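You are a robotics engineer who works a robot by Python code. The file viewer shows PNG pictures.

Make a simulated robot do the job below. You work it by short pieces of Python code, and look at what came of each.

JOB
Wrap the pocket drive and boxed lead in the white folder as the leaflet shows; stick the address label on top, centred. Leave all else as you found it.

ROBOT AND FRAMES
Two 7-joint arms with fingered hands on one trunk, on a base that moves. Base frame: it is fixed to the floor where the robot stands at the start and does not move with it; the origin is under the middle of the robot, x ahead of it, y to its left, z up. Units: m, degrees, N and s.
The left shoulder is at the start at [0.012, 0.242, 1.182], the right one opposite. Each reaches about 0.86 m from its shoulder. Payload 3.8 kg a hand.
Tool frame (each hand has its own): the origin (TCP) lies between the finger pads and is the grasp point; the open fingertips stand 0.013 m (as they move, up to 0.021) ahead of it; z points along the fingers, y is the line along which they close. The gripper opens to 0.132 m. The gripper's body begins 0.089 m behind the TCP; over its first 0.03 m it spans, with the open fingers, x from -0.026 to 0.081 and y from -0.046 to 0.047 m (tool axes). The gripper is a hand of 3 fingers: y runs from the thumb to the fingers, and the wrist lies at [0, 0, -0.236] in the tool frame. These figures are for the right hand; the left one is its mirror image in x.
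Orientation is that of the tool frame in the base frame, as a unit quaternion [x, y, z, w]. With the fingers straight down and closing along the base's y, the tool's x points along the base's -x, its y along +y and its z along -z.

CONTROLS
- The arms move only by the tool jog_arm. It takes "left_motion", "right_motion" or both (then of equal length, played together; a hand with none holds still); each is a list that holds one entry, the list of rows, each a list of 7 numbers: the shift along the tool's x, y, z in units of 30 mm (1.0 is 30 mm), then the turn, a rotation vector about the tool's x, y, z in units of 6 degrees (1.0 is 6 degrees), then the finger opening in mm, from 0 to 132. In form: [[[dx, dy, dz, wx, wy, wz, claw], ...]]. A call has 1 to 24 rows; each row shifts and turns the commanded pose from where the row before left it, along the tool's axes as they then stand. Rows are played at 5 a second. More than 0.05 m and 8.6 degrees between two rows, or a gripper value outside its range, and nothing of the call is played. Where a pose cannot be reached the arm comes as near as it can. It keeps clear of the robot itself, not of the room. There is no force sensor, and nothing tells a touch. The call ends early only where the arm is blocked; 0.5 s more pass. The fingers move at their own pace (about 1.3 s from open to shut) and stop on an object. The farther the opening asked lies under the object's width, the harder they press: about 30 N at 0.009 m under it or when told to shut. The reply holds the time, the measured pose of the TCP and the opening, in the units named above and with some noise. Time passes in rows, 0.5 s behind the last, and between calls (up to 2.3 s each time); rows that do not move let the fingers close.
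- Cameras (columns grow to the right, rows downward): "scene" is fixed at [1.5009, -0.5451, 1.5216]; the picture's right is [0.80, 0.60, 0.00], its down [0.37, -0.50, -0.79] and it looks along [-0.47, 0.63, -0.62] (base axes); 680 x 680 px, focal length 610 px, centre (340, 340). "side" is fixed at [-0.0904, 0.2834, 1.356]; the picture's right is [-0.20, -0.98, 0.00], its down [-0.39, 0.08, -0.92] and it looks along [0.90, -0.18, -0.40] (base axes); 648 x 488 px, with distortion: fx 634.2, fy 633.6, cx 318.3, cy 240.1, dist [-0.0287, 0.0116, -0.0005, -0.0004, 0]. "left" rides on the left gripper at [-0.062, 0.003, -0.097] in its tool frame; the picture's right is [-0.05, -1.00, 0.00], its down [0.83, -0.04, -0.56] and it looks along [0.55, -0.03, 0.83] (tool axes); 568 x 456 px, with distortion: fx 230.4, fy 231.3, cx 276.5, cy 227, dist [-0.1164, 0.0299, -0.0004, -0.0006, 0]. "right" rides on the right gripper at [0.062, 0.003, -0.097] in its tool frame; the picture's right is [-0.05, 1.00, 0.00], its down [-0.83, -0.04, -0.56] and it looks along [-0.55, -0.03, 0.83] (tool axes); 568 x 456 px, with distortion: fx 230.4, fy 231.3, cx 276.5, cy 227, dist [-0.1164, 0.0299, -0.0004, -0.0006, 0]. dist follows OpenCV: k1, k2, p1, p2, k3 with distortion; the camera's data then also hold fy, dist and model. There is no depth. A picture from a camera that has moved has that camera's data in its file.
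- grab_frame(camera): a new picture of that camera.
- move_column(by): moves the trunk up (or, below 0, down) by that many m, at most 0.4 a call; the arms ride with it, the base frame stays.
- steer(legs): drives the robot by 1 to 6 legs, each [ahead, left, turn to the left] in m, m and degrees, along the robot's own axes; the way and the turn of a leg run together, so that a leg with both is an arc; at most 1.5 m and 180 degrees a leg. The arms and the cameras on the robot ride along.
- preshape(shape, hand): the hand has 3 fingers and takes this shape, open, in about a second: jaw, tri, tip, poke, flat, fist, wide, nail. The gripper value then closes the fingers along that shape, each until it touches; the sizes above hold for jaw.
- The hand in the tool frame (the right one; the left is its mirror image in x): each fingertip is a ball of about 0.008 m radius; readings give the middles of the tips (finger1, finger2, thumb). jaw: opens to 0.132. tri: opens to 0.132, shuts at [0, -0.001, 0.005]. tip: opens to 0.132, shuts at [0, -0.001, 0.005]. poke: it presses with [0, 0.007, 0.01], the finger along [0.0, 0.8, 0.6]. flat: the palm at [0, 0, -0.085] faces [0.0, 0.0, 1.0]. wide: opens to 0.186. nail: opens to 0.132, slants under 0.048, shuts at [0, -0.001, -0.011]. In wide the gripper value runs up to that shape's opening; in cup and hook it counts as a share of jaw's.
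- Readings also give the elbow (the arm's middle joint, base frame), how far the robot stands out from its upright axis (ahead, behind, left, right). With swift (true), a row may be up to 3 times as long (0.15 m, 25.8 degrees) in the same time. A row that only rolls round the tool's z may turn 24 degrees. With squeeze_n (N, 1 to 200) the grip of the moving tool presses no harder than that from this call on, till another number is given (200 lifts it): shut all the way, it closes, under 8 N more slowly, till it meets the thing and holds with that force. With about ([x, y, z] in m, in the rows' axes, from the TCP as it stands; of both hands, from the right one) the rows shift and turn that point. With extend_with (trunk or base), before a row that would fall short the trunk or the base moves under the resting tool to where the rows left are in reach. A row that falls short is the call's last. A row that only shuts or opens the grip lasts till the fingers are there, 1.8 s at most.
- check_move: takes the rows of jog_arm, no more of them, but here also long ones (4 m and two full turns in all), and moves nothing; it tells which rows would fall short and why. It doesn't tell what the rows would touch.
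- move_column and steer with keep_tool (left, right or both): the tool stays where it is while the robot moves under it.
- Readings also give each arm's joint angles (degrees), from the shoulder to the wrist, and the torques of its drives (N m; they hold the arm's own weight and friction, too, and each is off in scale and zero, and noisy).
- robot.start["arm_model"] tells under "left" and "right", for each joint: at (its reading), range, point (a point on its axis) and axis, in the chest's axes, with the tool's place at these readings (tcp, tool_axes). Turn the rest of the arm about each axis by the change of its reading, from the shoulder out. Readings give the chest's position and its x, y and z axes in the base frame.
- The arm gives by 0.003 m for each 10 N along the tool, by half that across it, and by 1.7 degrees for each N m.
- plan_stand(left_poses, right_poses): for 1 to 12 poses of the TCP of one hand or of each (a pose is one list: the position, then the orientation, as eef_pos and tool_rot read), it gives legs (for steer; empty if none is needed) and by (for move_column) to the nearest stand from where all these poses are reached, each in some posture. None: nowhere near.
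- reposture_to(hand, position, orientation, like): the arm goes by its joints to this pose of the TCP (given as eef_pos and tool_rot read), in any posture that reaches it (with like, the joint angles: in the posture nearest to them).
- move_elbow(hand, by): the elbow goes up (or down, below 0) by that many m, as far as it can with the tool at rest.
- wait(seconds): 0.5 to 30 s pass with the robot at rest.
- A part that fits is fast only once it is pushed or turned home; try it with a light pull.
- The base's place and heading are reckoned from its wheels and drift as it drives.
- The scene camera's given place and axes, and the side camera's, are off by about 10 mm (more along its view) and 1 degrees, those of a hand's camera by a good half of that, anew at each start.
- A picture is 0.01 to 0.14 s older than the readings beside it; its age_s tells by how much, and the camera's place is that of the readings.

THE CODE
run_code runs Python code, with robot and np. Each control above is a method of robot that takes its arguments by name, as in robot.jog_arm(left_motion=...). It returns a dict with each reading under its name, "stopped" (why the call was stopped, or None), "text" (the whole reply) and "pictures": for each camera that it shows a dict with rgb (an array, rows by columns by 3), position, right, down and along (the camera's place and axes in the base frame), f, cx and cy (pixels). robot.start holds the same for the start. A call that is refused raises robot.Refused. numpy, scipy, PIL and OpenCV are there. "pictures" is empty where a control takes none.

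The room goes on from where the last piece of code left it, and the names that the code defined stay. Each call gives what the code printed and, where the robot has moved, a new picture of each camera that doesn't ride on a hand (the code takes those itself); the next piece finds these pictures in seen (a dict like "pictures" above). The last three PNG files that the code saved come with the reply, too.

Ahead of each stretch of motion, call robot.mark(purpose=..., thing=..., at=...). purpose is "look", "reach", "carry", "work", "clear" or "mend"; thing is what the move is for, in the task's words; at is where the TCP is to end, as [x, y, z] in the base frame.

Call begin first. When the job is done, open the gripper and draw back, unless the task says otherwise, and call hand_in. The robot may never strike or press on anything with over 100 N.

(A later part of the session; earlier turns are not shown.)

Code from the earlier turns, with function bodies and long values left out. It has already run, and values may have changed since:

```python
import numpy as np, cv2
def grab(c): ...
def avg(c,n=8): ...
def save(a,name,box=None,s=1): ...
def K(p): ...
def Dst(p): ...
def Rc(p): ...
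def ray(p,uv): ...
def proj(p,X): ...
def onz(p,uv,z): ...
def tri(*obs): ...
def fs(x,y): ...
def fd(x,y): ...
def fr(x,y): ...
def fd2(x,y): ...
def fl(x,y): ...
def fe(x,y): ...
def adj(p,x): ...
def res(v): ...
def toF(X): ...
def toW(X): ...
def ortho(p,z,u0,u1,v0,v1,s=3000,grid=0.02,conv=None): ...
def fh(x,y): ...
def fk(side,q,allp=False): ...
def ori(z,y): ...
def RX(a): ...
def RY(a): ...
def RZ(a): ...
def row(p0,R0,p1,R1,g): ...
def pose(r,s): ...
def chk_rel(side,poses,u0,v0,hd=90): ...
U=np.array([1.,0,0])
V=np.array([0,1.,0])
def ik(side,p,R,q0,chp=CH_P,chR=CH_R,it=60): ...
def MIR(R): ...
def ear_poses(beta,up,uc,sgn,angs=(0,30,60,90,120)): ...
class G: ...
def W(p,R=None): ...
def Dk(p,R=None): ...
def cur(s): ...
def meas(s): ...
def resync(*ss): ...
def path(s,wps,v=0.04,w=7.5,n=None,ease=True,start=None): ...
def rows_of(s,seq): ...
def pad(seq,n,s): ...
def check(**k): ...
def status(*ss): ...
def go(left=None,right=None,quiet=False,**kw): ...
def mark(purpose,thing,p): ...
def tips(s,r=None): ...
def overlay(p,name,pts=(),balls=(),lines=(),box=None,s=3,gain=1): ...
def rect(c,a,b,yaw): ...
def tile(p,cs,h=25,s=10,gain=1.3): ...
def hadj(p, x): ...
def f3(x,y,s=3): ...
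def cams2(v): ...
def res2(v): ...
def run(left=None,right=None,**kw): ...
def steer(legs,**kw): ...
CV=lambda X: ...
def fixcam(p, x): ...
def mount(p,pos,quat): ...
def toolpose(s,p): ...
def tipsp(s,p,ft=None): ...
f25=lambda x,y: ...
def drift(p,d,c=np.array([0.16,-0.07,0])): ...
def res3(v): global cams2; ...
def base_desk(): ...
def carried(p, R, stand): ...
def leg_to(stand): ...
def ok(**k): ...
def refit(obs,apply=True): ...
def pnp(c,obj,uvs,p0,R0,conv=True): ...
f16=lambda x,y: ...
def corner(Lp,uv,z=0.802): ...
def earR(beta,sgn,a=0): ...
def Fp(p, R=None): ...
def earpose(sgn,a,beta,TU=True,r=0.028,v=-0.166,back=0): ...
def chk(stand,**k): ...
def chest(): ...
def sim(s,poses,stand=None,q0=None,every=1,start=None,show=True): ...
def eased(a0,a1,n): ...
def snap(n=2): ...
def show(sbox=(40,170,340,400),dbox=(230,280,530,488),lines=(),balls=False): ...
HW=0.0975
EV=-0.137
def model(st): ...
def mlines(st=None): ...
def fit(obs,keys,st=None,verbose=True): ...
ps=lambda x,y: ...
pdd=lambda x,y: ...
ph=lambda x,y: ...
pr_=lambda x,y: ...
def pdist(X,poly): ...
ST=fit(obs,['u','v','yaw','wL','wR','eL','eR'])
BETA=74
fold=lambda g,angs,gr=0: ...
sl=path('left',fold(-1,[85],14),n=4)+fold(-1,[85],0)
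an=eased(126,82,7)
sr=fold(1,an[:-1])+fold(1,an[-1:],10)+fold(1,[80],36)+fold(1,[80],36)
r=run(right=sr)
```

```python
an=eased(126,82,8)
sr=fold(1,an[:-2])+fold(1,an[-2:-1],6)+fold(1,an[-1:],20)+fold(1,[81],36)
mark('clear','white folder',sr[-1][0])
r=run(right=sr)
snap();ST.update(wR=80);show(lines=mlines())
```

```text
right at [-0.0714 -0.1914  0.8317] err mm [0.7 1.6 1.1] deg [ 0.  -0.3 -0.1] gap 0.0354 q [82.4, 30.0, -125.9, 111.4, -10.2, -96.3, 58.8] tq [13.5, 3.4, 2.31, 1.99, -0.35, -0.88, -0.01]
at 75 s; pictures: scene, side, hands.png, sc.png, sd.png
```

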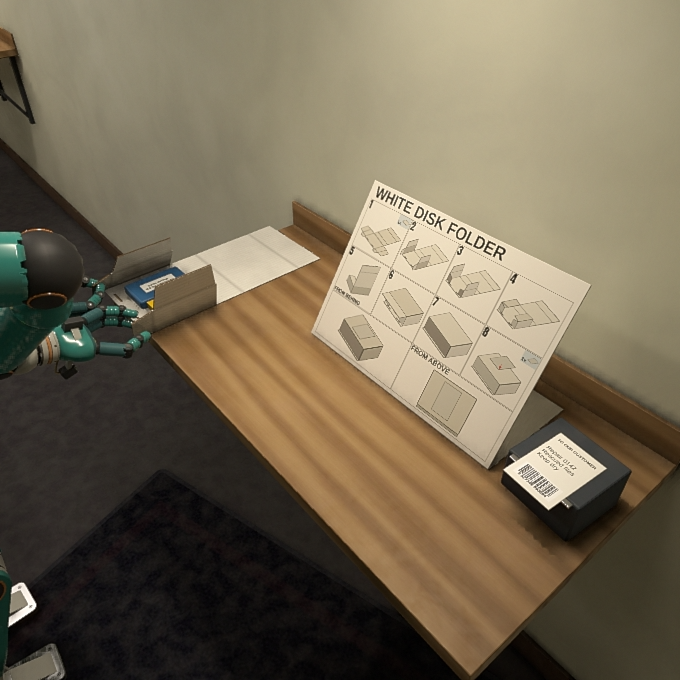

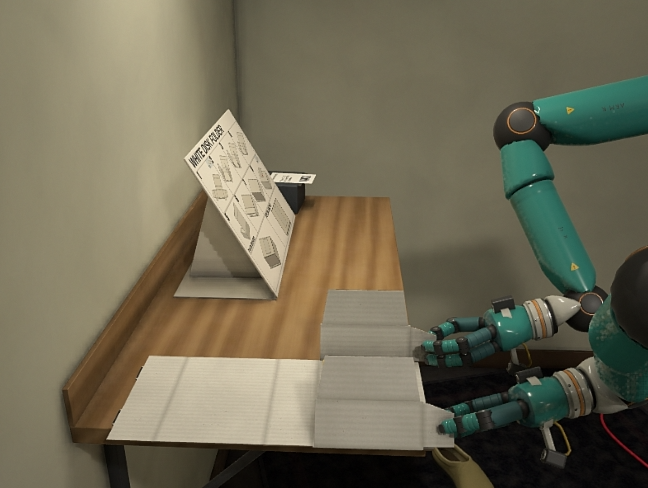

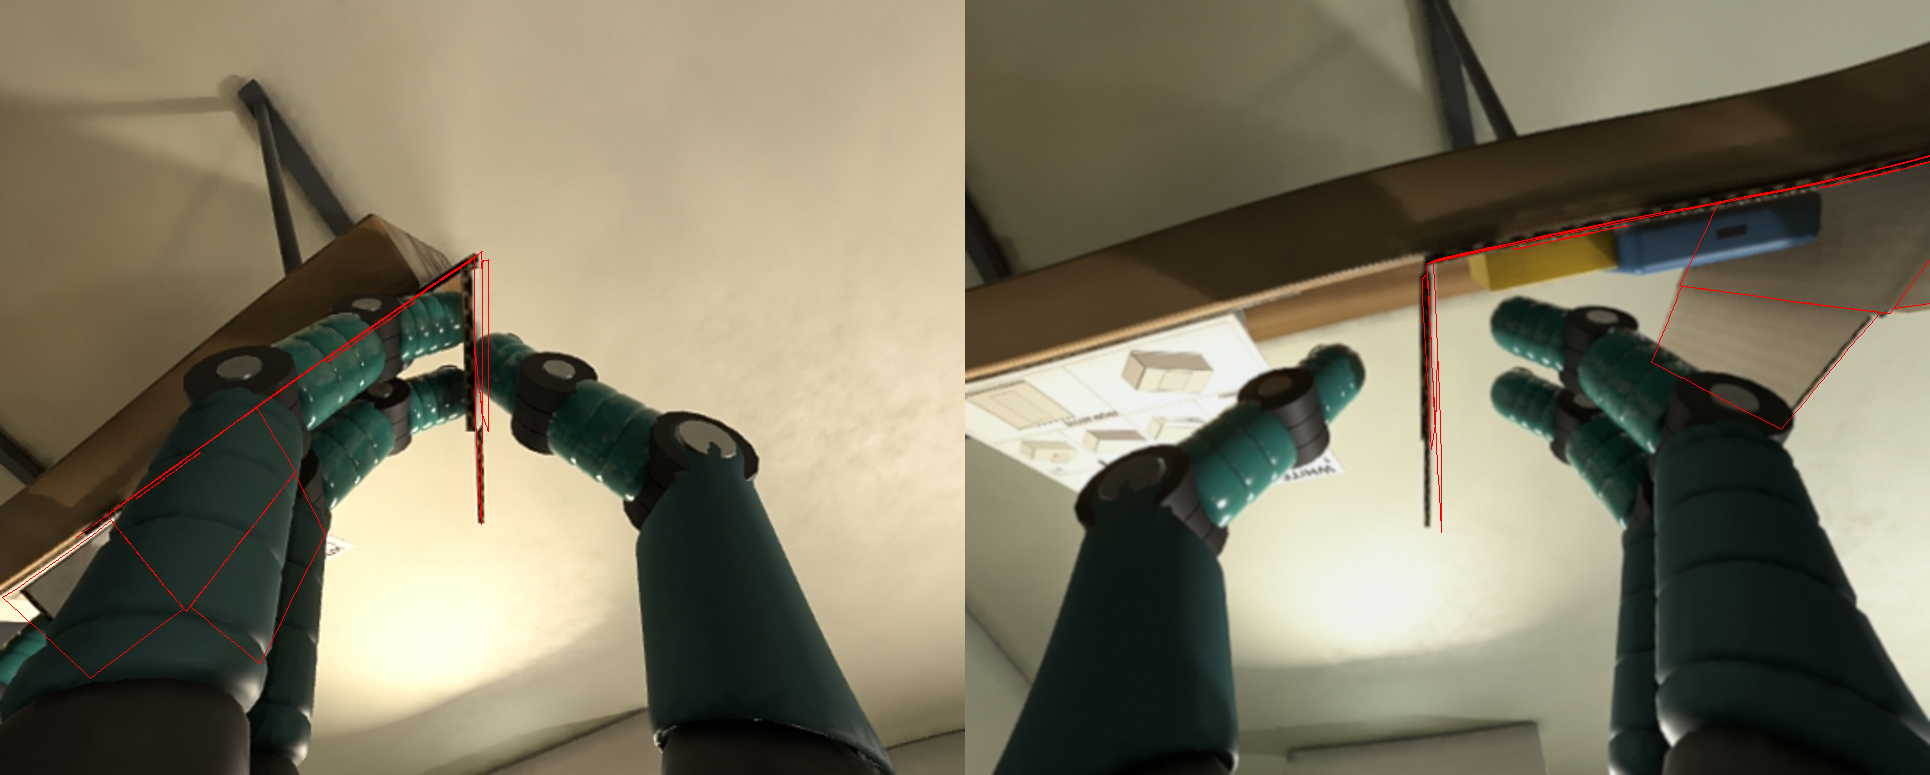

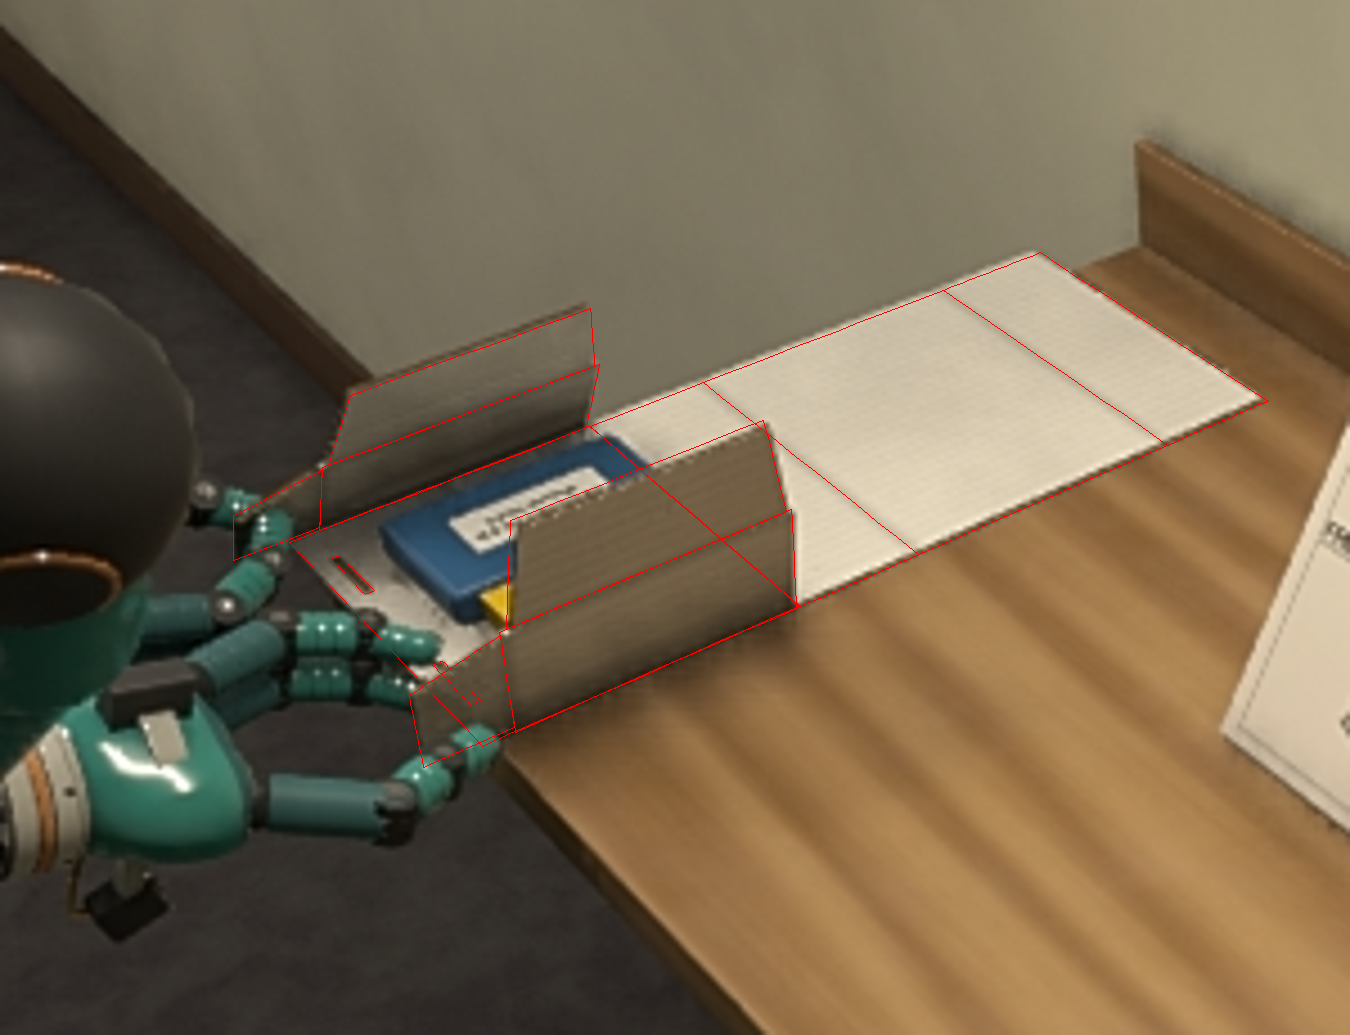

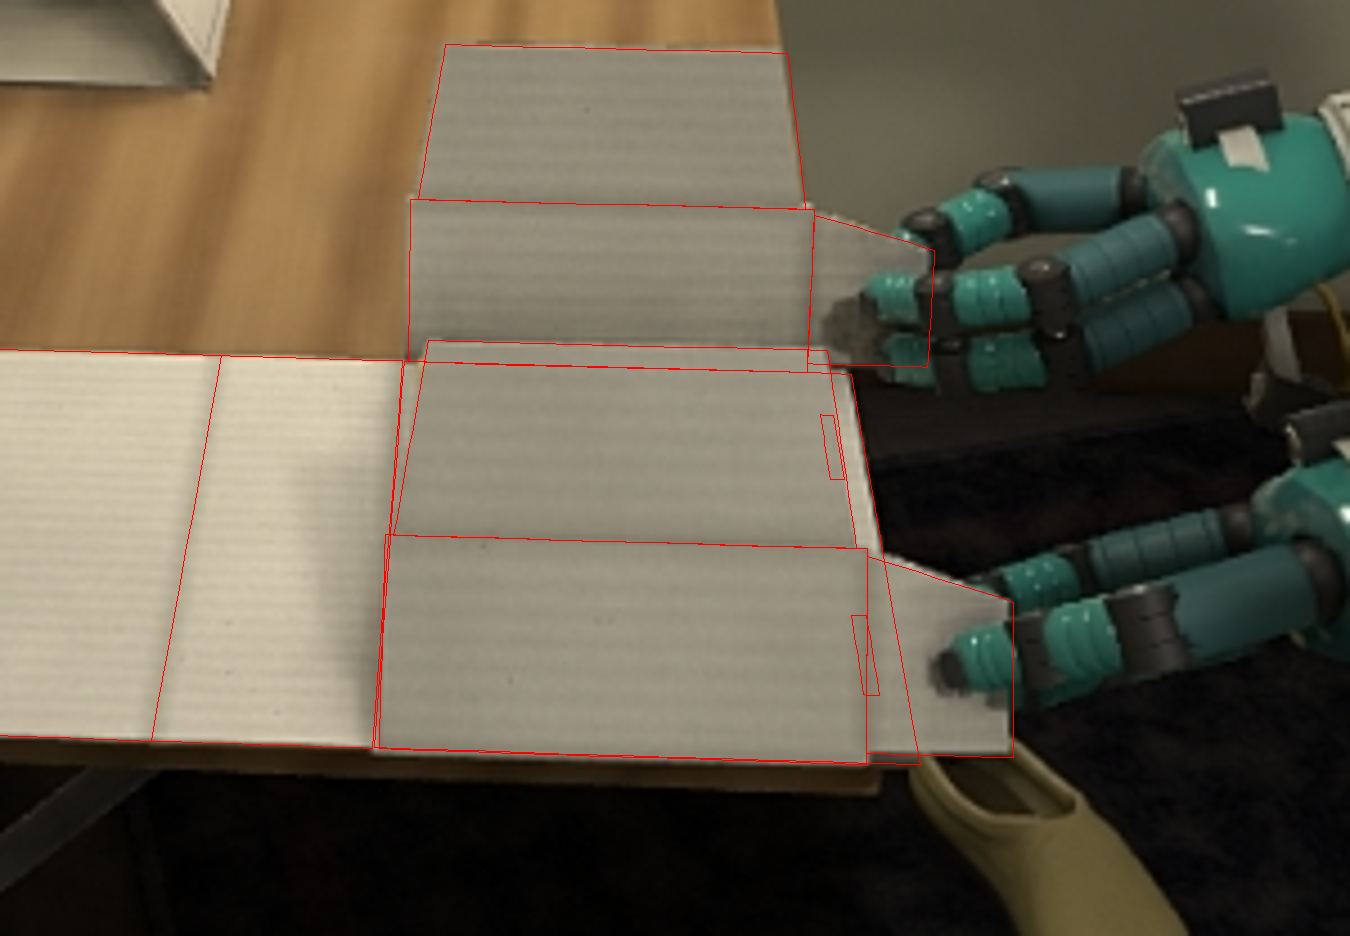

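```python
mark('work','white folder',earpose(-1,141,BETA,False)[0])
sl=fold(-1,eased(126,142,4));sr=fold(1,[81],20)+fold(1,[81],0)*3
r=run(left=sl,right=sr)
snap();ST.update(wL=136,wR=80);show(lines=mlines())
```

```text
left at [-0.2493 -0.1941  0.8224] err mm [-1.1  0.2  2.9] deg [ 0.3 -0.   0.1] gap 0.0078 q [82.6, 11.5, -125.7, 95.5, 10.1, -109.7, 4.7] tq [10.85, 0.62, 3.89, 0.93, 0.0, 0.25, -0.24]
right at [-0.0717 -0.1918  0.8318] err mm [0.5 1.2 1.2] deg [ 0.  -0.3 -0.1] gap 0.0073 q [82.4, 30.0, -125.9, 111.4, -10.2, -96.3, 58.8] tq [14.42, 4.12, 2.03, 1.66, -0.38, -0.75, 0.06]
at 77 s; pictures: scene, side, hands.png, sc.png, sd.png
```

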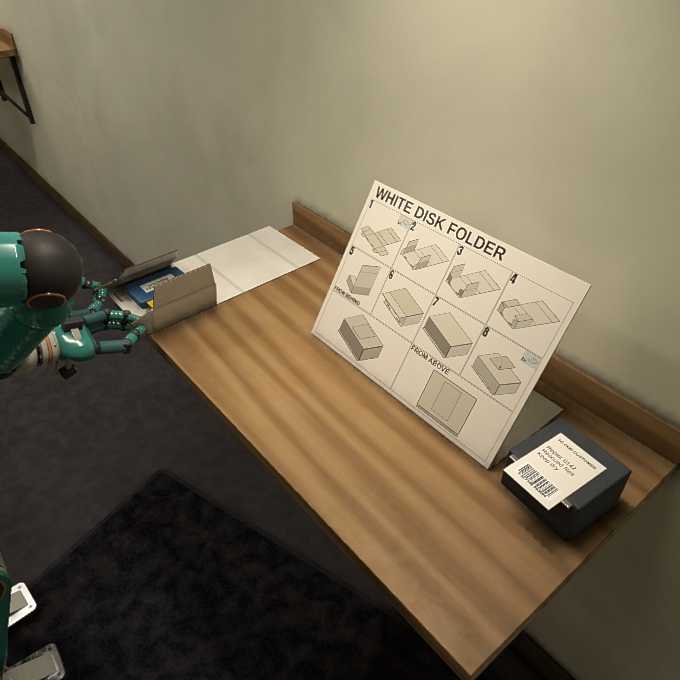

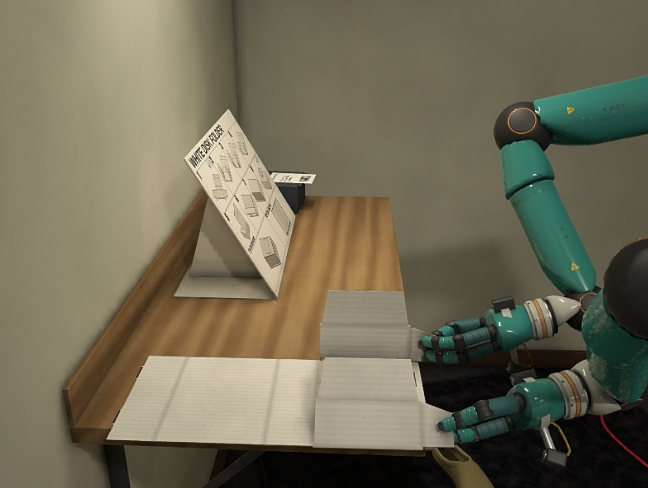

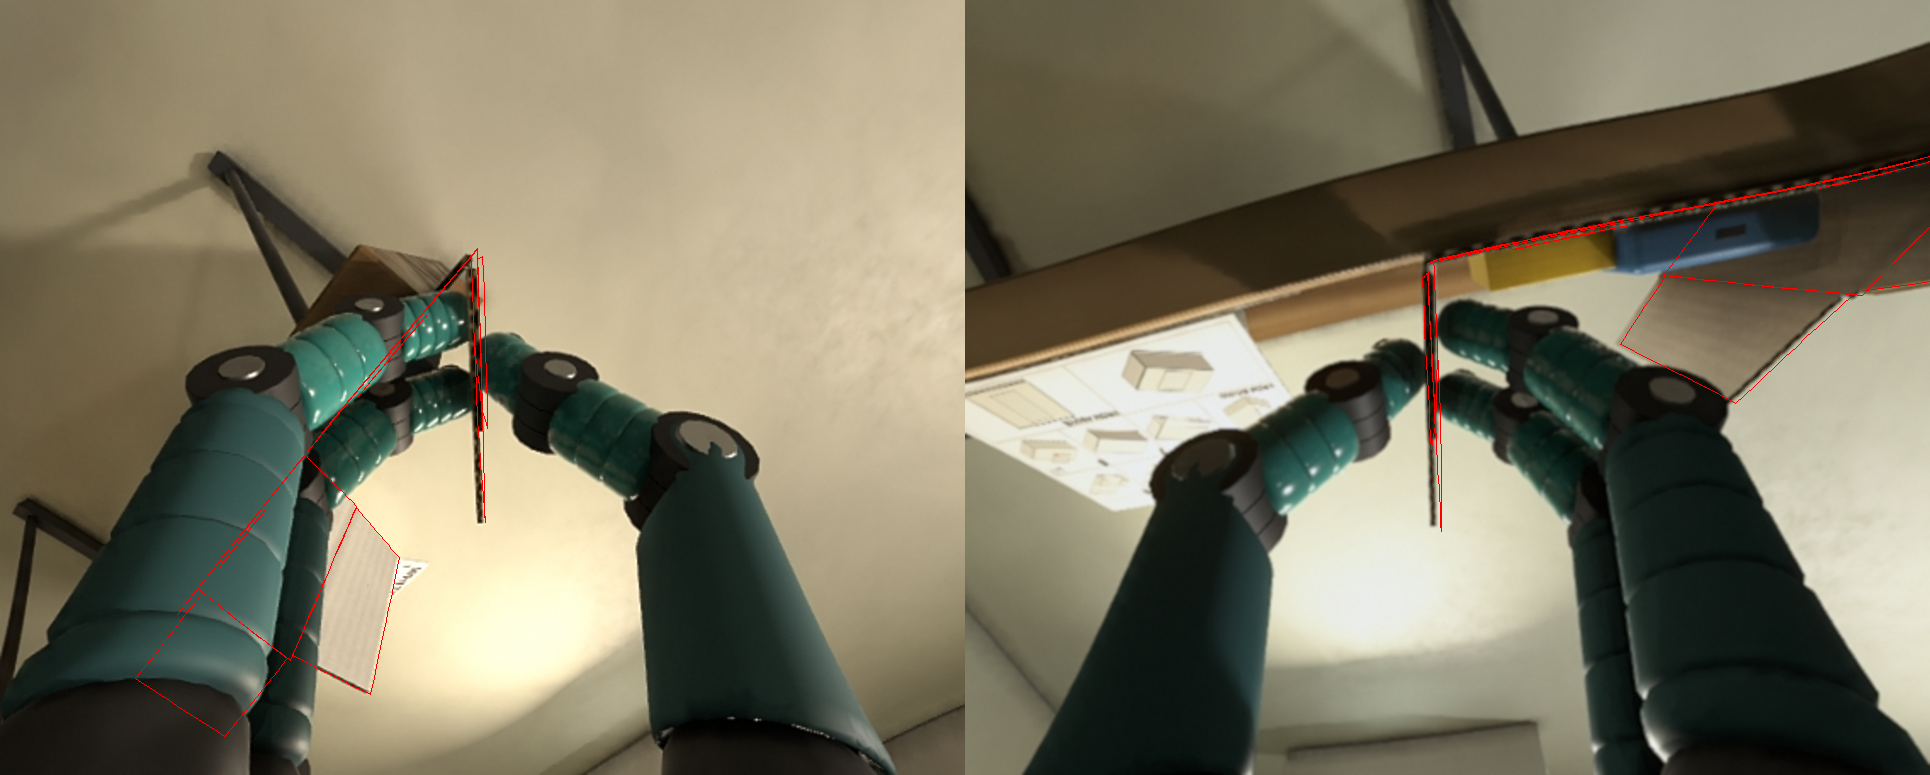

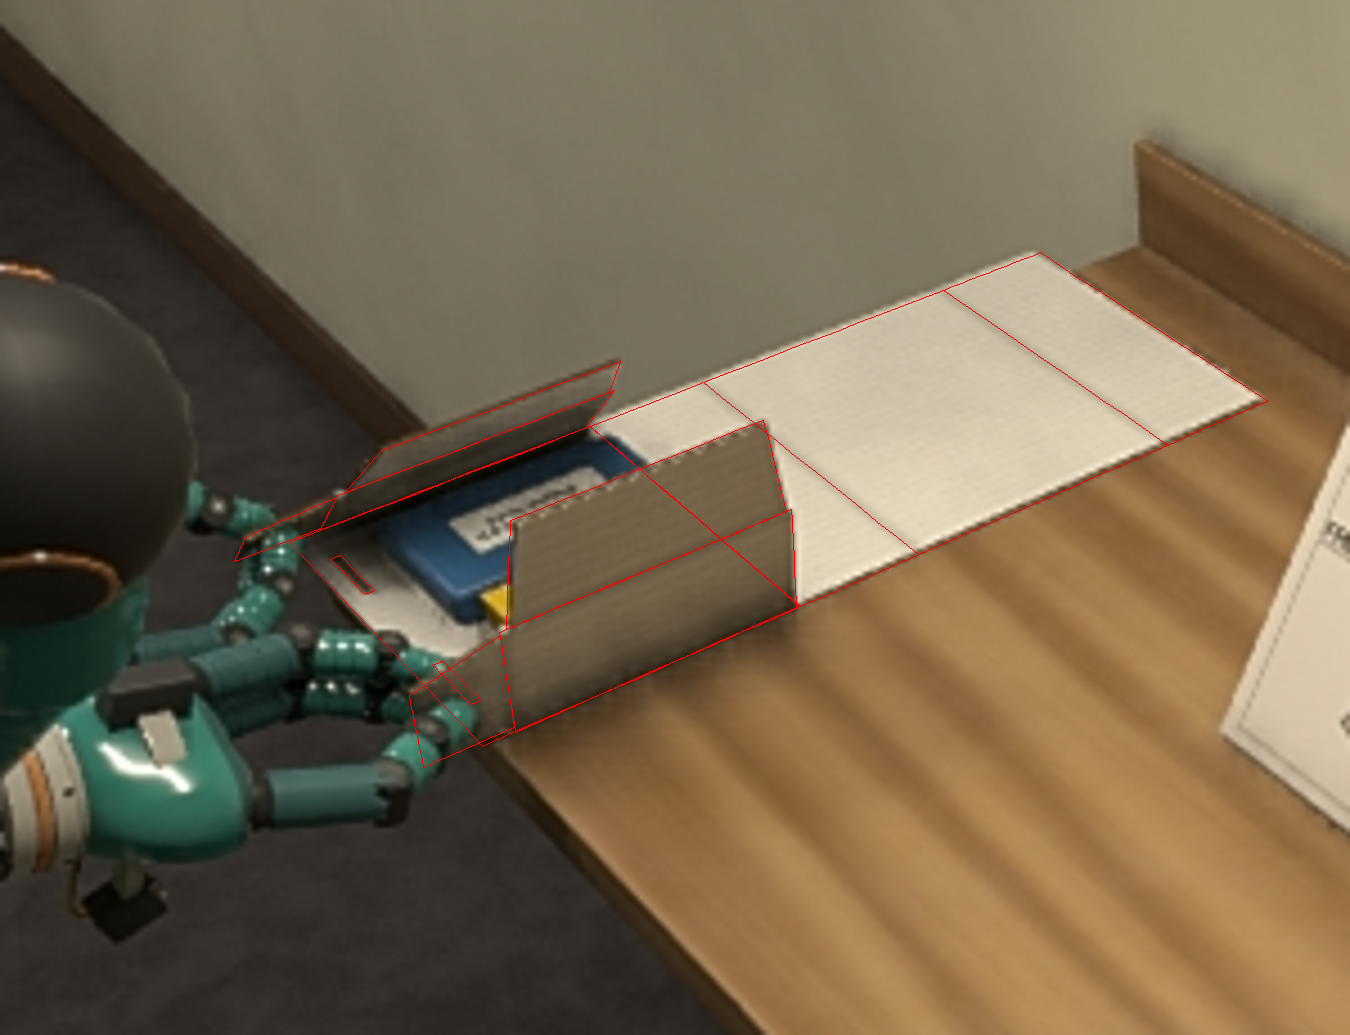

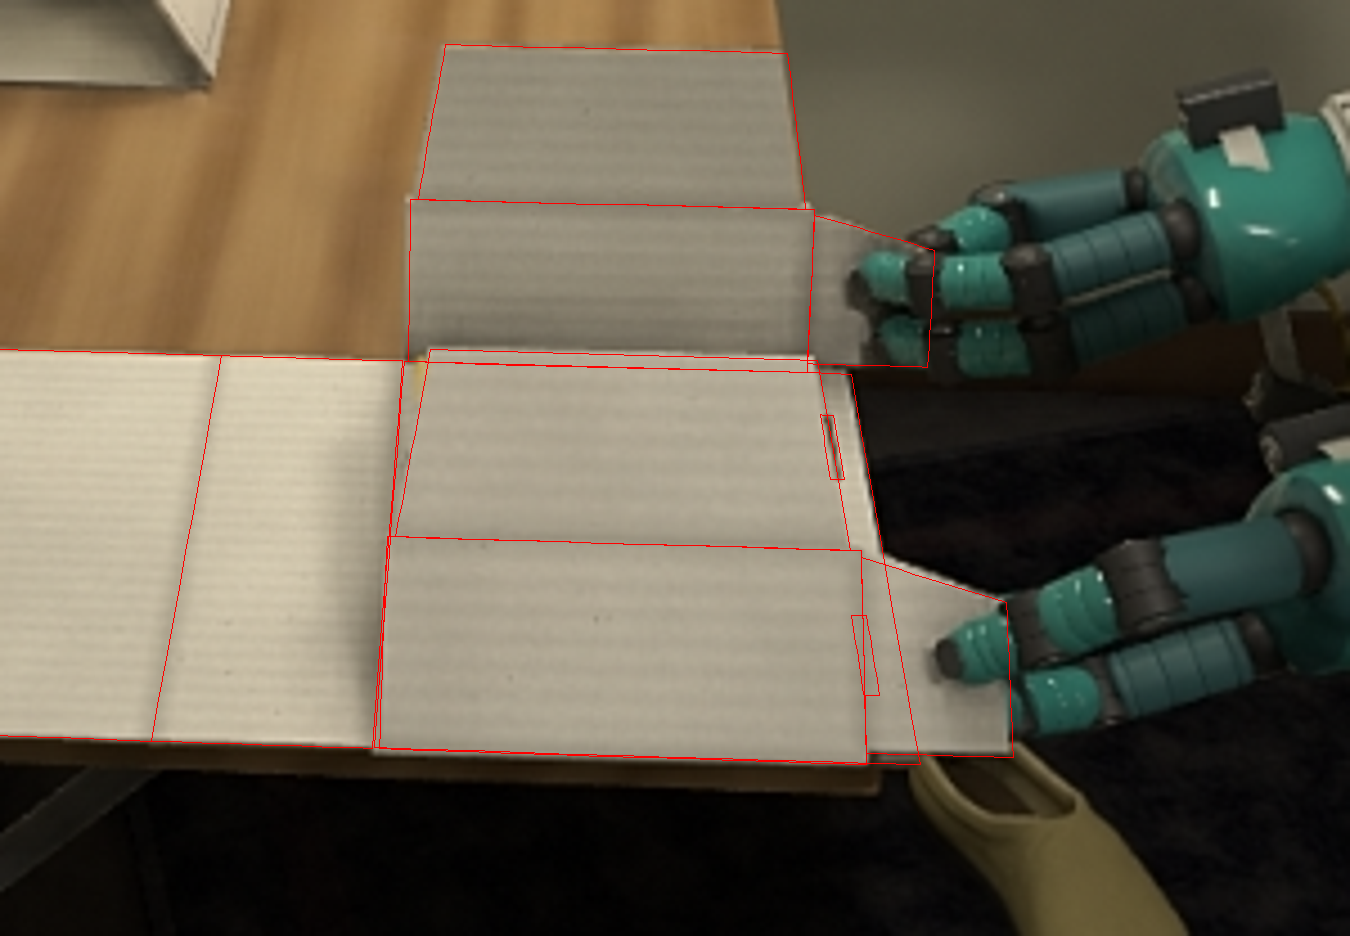

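```python
mark('work','white folder',earpose(1,142,BETA,False)[0])
al=eased(142,91,10);ar=eased(81,142,12)
sl=fold(-1,al)+fold(-1,[91],14)+fold(-1,[91],30)
sr=fold(1,ar)
r=run(left=sl,right=sr)
snap();ST.update(wL=90,wR=136);show(lines=mlines())
```

```text
left at [-0.2723 -0.1944  0.8307] err mm [-1.  -0.  -0.3] deg [ 0.   0.2 -0.1] gap 0.03 q [77.6, 30.1, -118.6, 110.2, -10.5, -98.6, 42.2] tq [12.66, 2.99, 4.69, 1.7, -0.63, -0.78, -0.04]
right at [-0.1    -0.1934  0.8213] err mm [ 0.5 -0.2  1.8] deg [ 0.2  0.1 -0. ] gap 0.0004 q [88.0, 7.7, -132.3, 96.0, 17.4, -107.6, 12.4] tq [11.07, 2.65, 0.85, 1.76, 0.58, 0.41, -0.03]
at 80 s; pictures: scene, side, hands.png, sc.png, sd.png
```

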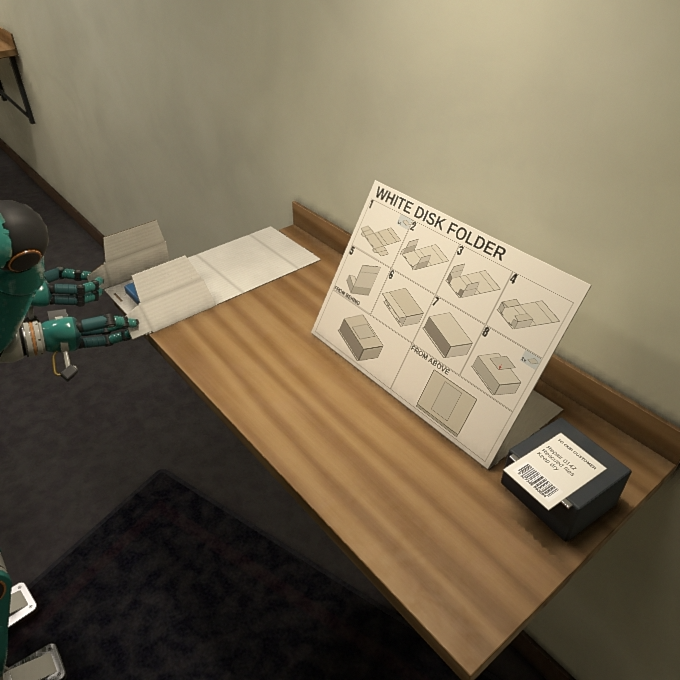

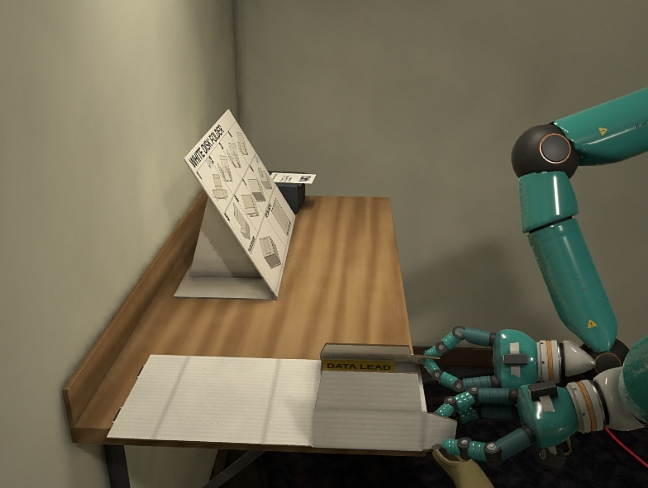

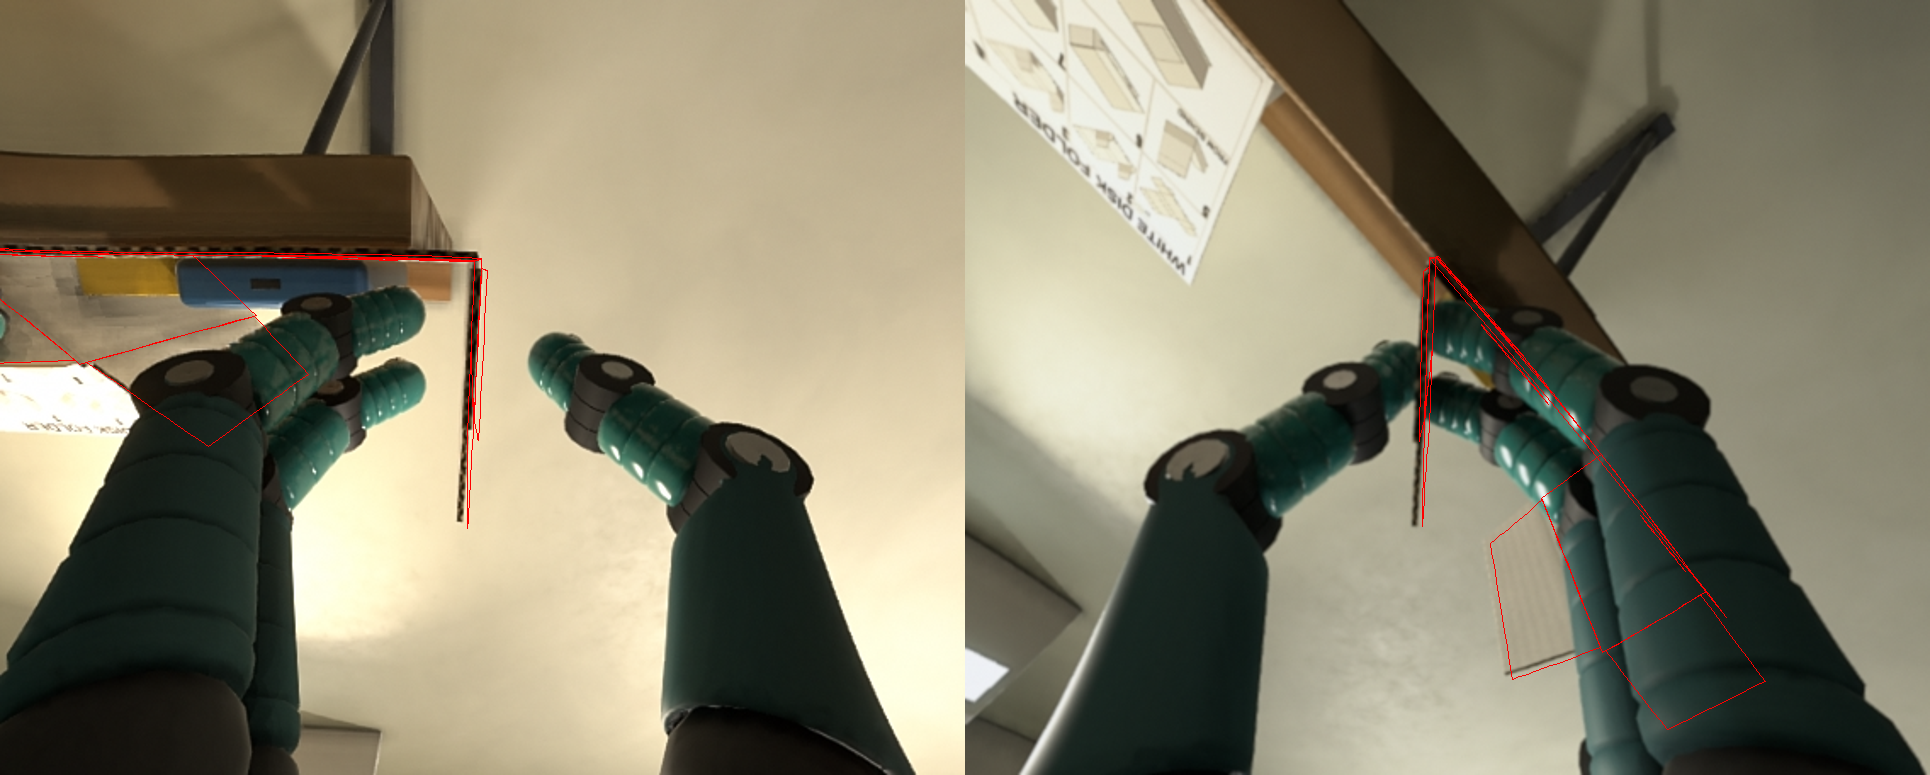

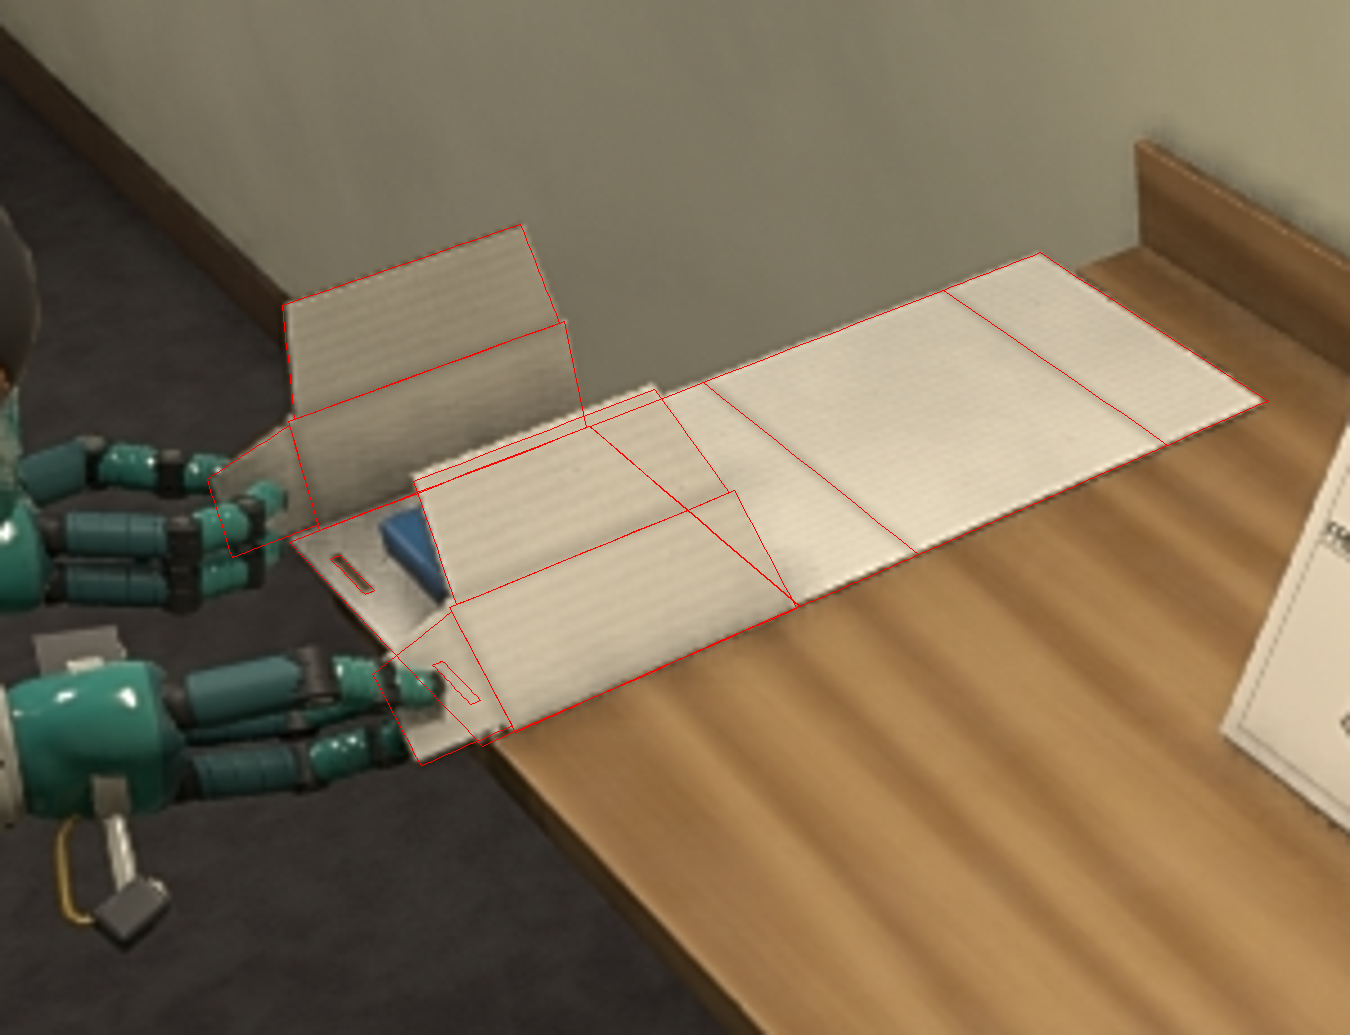

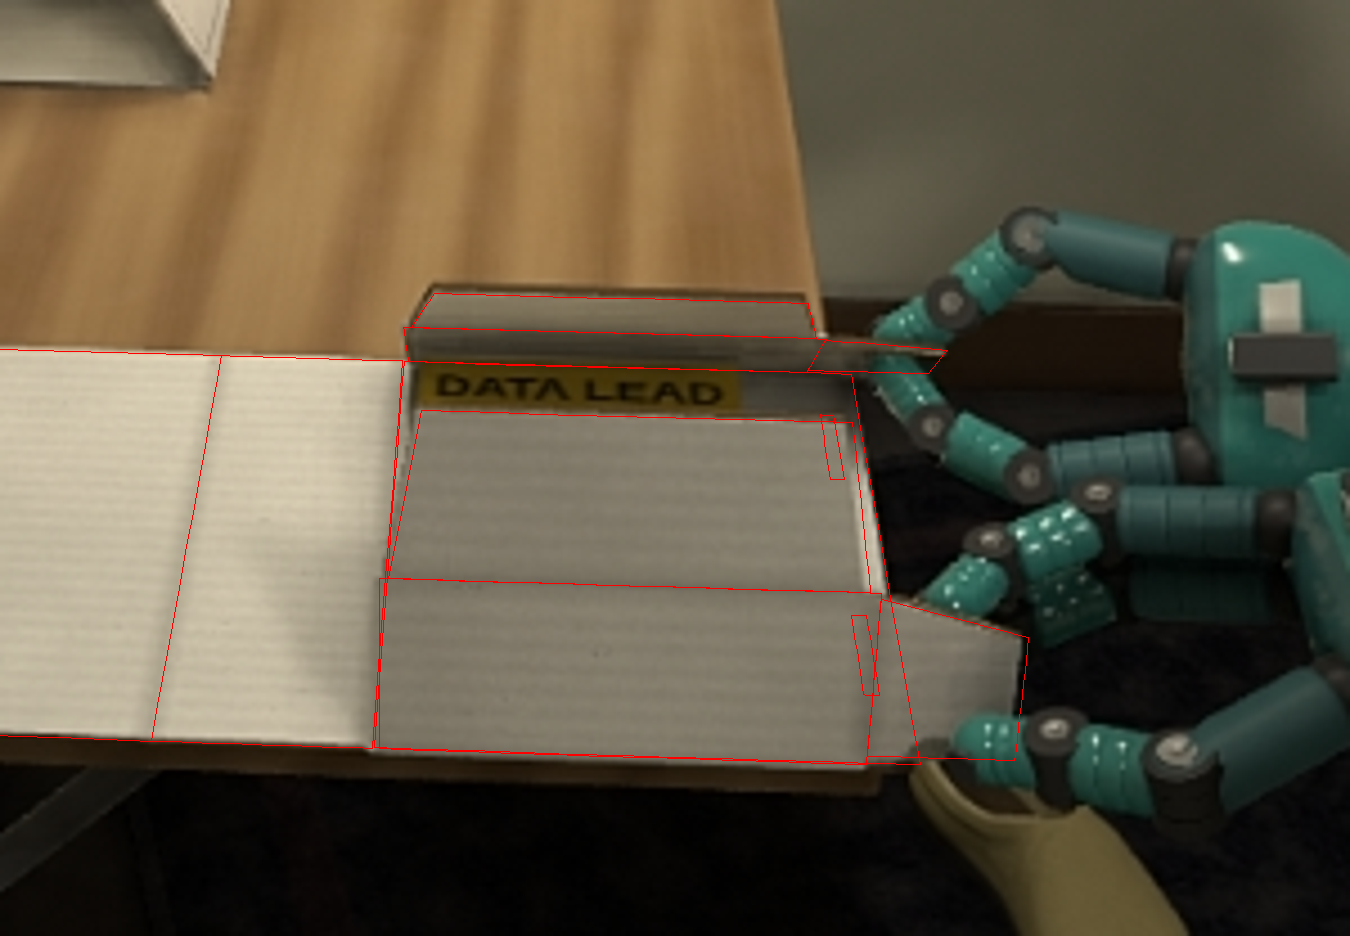

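```python
FO=np.array([-0.1765,-0.0275,0.]);FY=0.4
def fingy(g): return 0.008+g/2000   # finger-pair offset along tool y
def earpush(sgn,e,s=0.032,n=0.009,h=0.0235,g=28,pitch=7,extra=(0,0)):
    Q=RX(-pitch)@ori(V,-U)
    er=np.radians(e)
    c=np.array([HW-s*np.sin(er)+n*np.cos(er)+extra[0],EV-s*np.cos(er)-n*np.sin(er)+extra[1],h])
    p=c-Q@[0,fingy(g),0.005]
    if sgn<0: p=p*[-1,1,1];Q=MIR(Q)
    return (*Fp(p,Q),g)
print(earpush(1,0)[1])
p,R=cur('left')
sl=path('left',[(p+[-0.002,-0.030,-0.002],None,28),earpush(-1,0,extra=(0.012,-0.026)),earpush(-1,0,n=0.018,s=0.034)],n=11)
sr=fold(1,eased(142,91,10))
mark('reach','white folder',sl[-1][0])
sw=[earpush(-1,e,n=0.009+0.004*max(0,1-e/40)) for e in(5,18,32,46,58,65)]
print(ok(left=sl+sw+[earpush(-1,e) for e in(90,115,136)],right=sr))
r=run(left=sl,right=sr)
mark('work','white folder',earpush(-1,136)[0])
r=run(left=sw)
snap();ST.update(wL=90,wR=90,eL=65);show(lines=mlines())
```

```text
[[ 0.0009 -1.     -0.0069]
 [-0.1219 -0.007   0.9925]
 [-0.9925  0.     -0.1219]]
True
left at [-0.314  -0.204   0.8252] err mm [-1.3  0.4  0.1] deg [-0.2  0.  -0.1] gap 0.0265 q [65.1, 36.8, -114.2, 108.4, -30.6, -100.0, 38.0] tq [11.89, 2.93, 4.5, 2.69, -0.64, -0.82, -0.07]
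right at [-0.0783 -0.1939  0.8314] err mm [ 0.  -1.   0.4] deg [ 0.  -0.  -0.2] gap 0.0005 q [84.5, 26.1, -126.8, 110.3, -4.4, -99.2, 51.4] tq [14.45, 3.96, 2.41, 1.36, -0.29, -1.05, 0.01]
left at [-0.2721 -0.1904  0.8247] err mm [-2.4  1.4 -0.4] deg [-0.2  0.2  0.2] gap 0.0271 q [65.1, 30.9, -110.4, 103.3, -27.7, -99.0, 35.1] tq [13.24, 0.18, 5.78, 2.81, -1.09, -0.02, -0.07]
at 85 s; pictures: scene, side, hands.png, sc.png, sd.png
```

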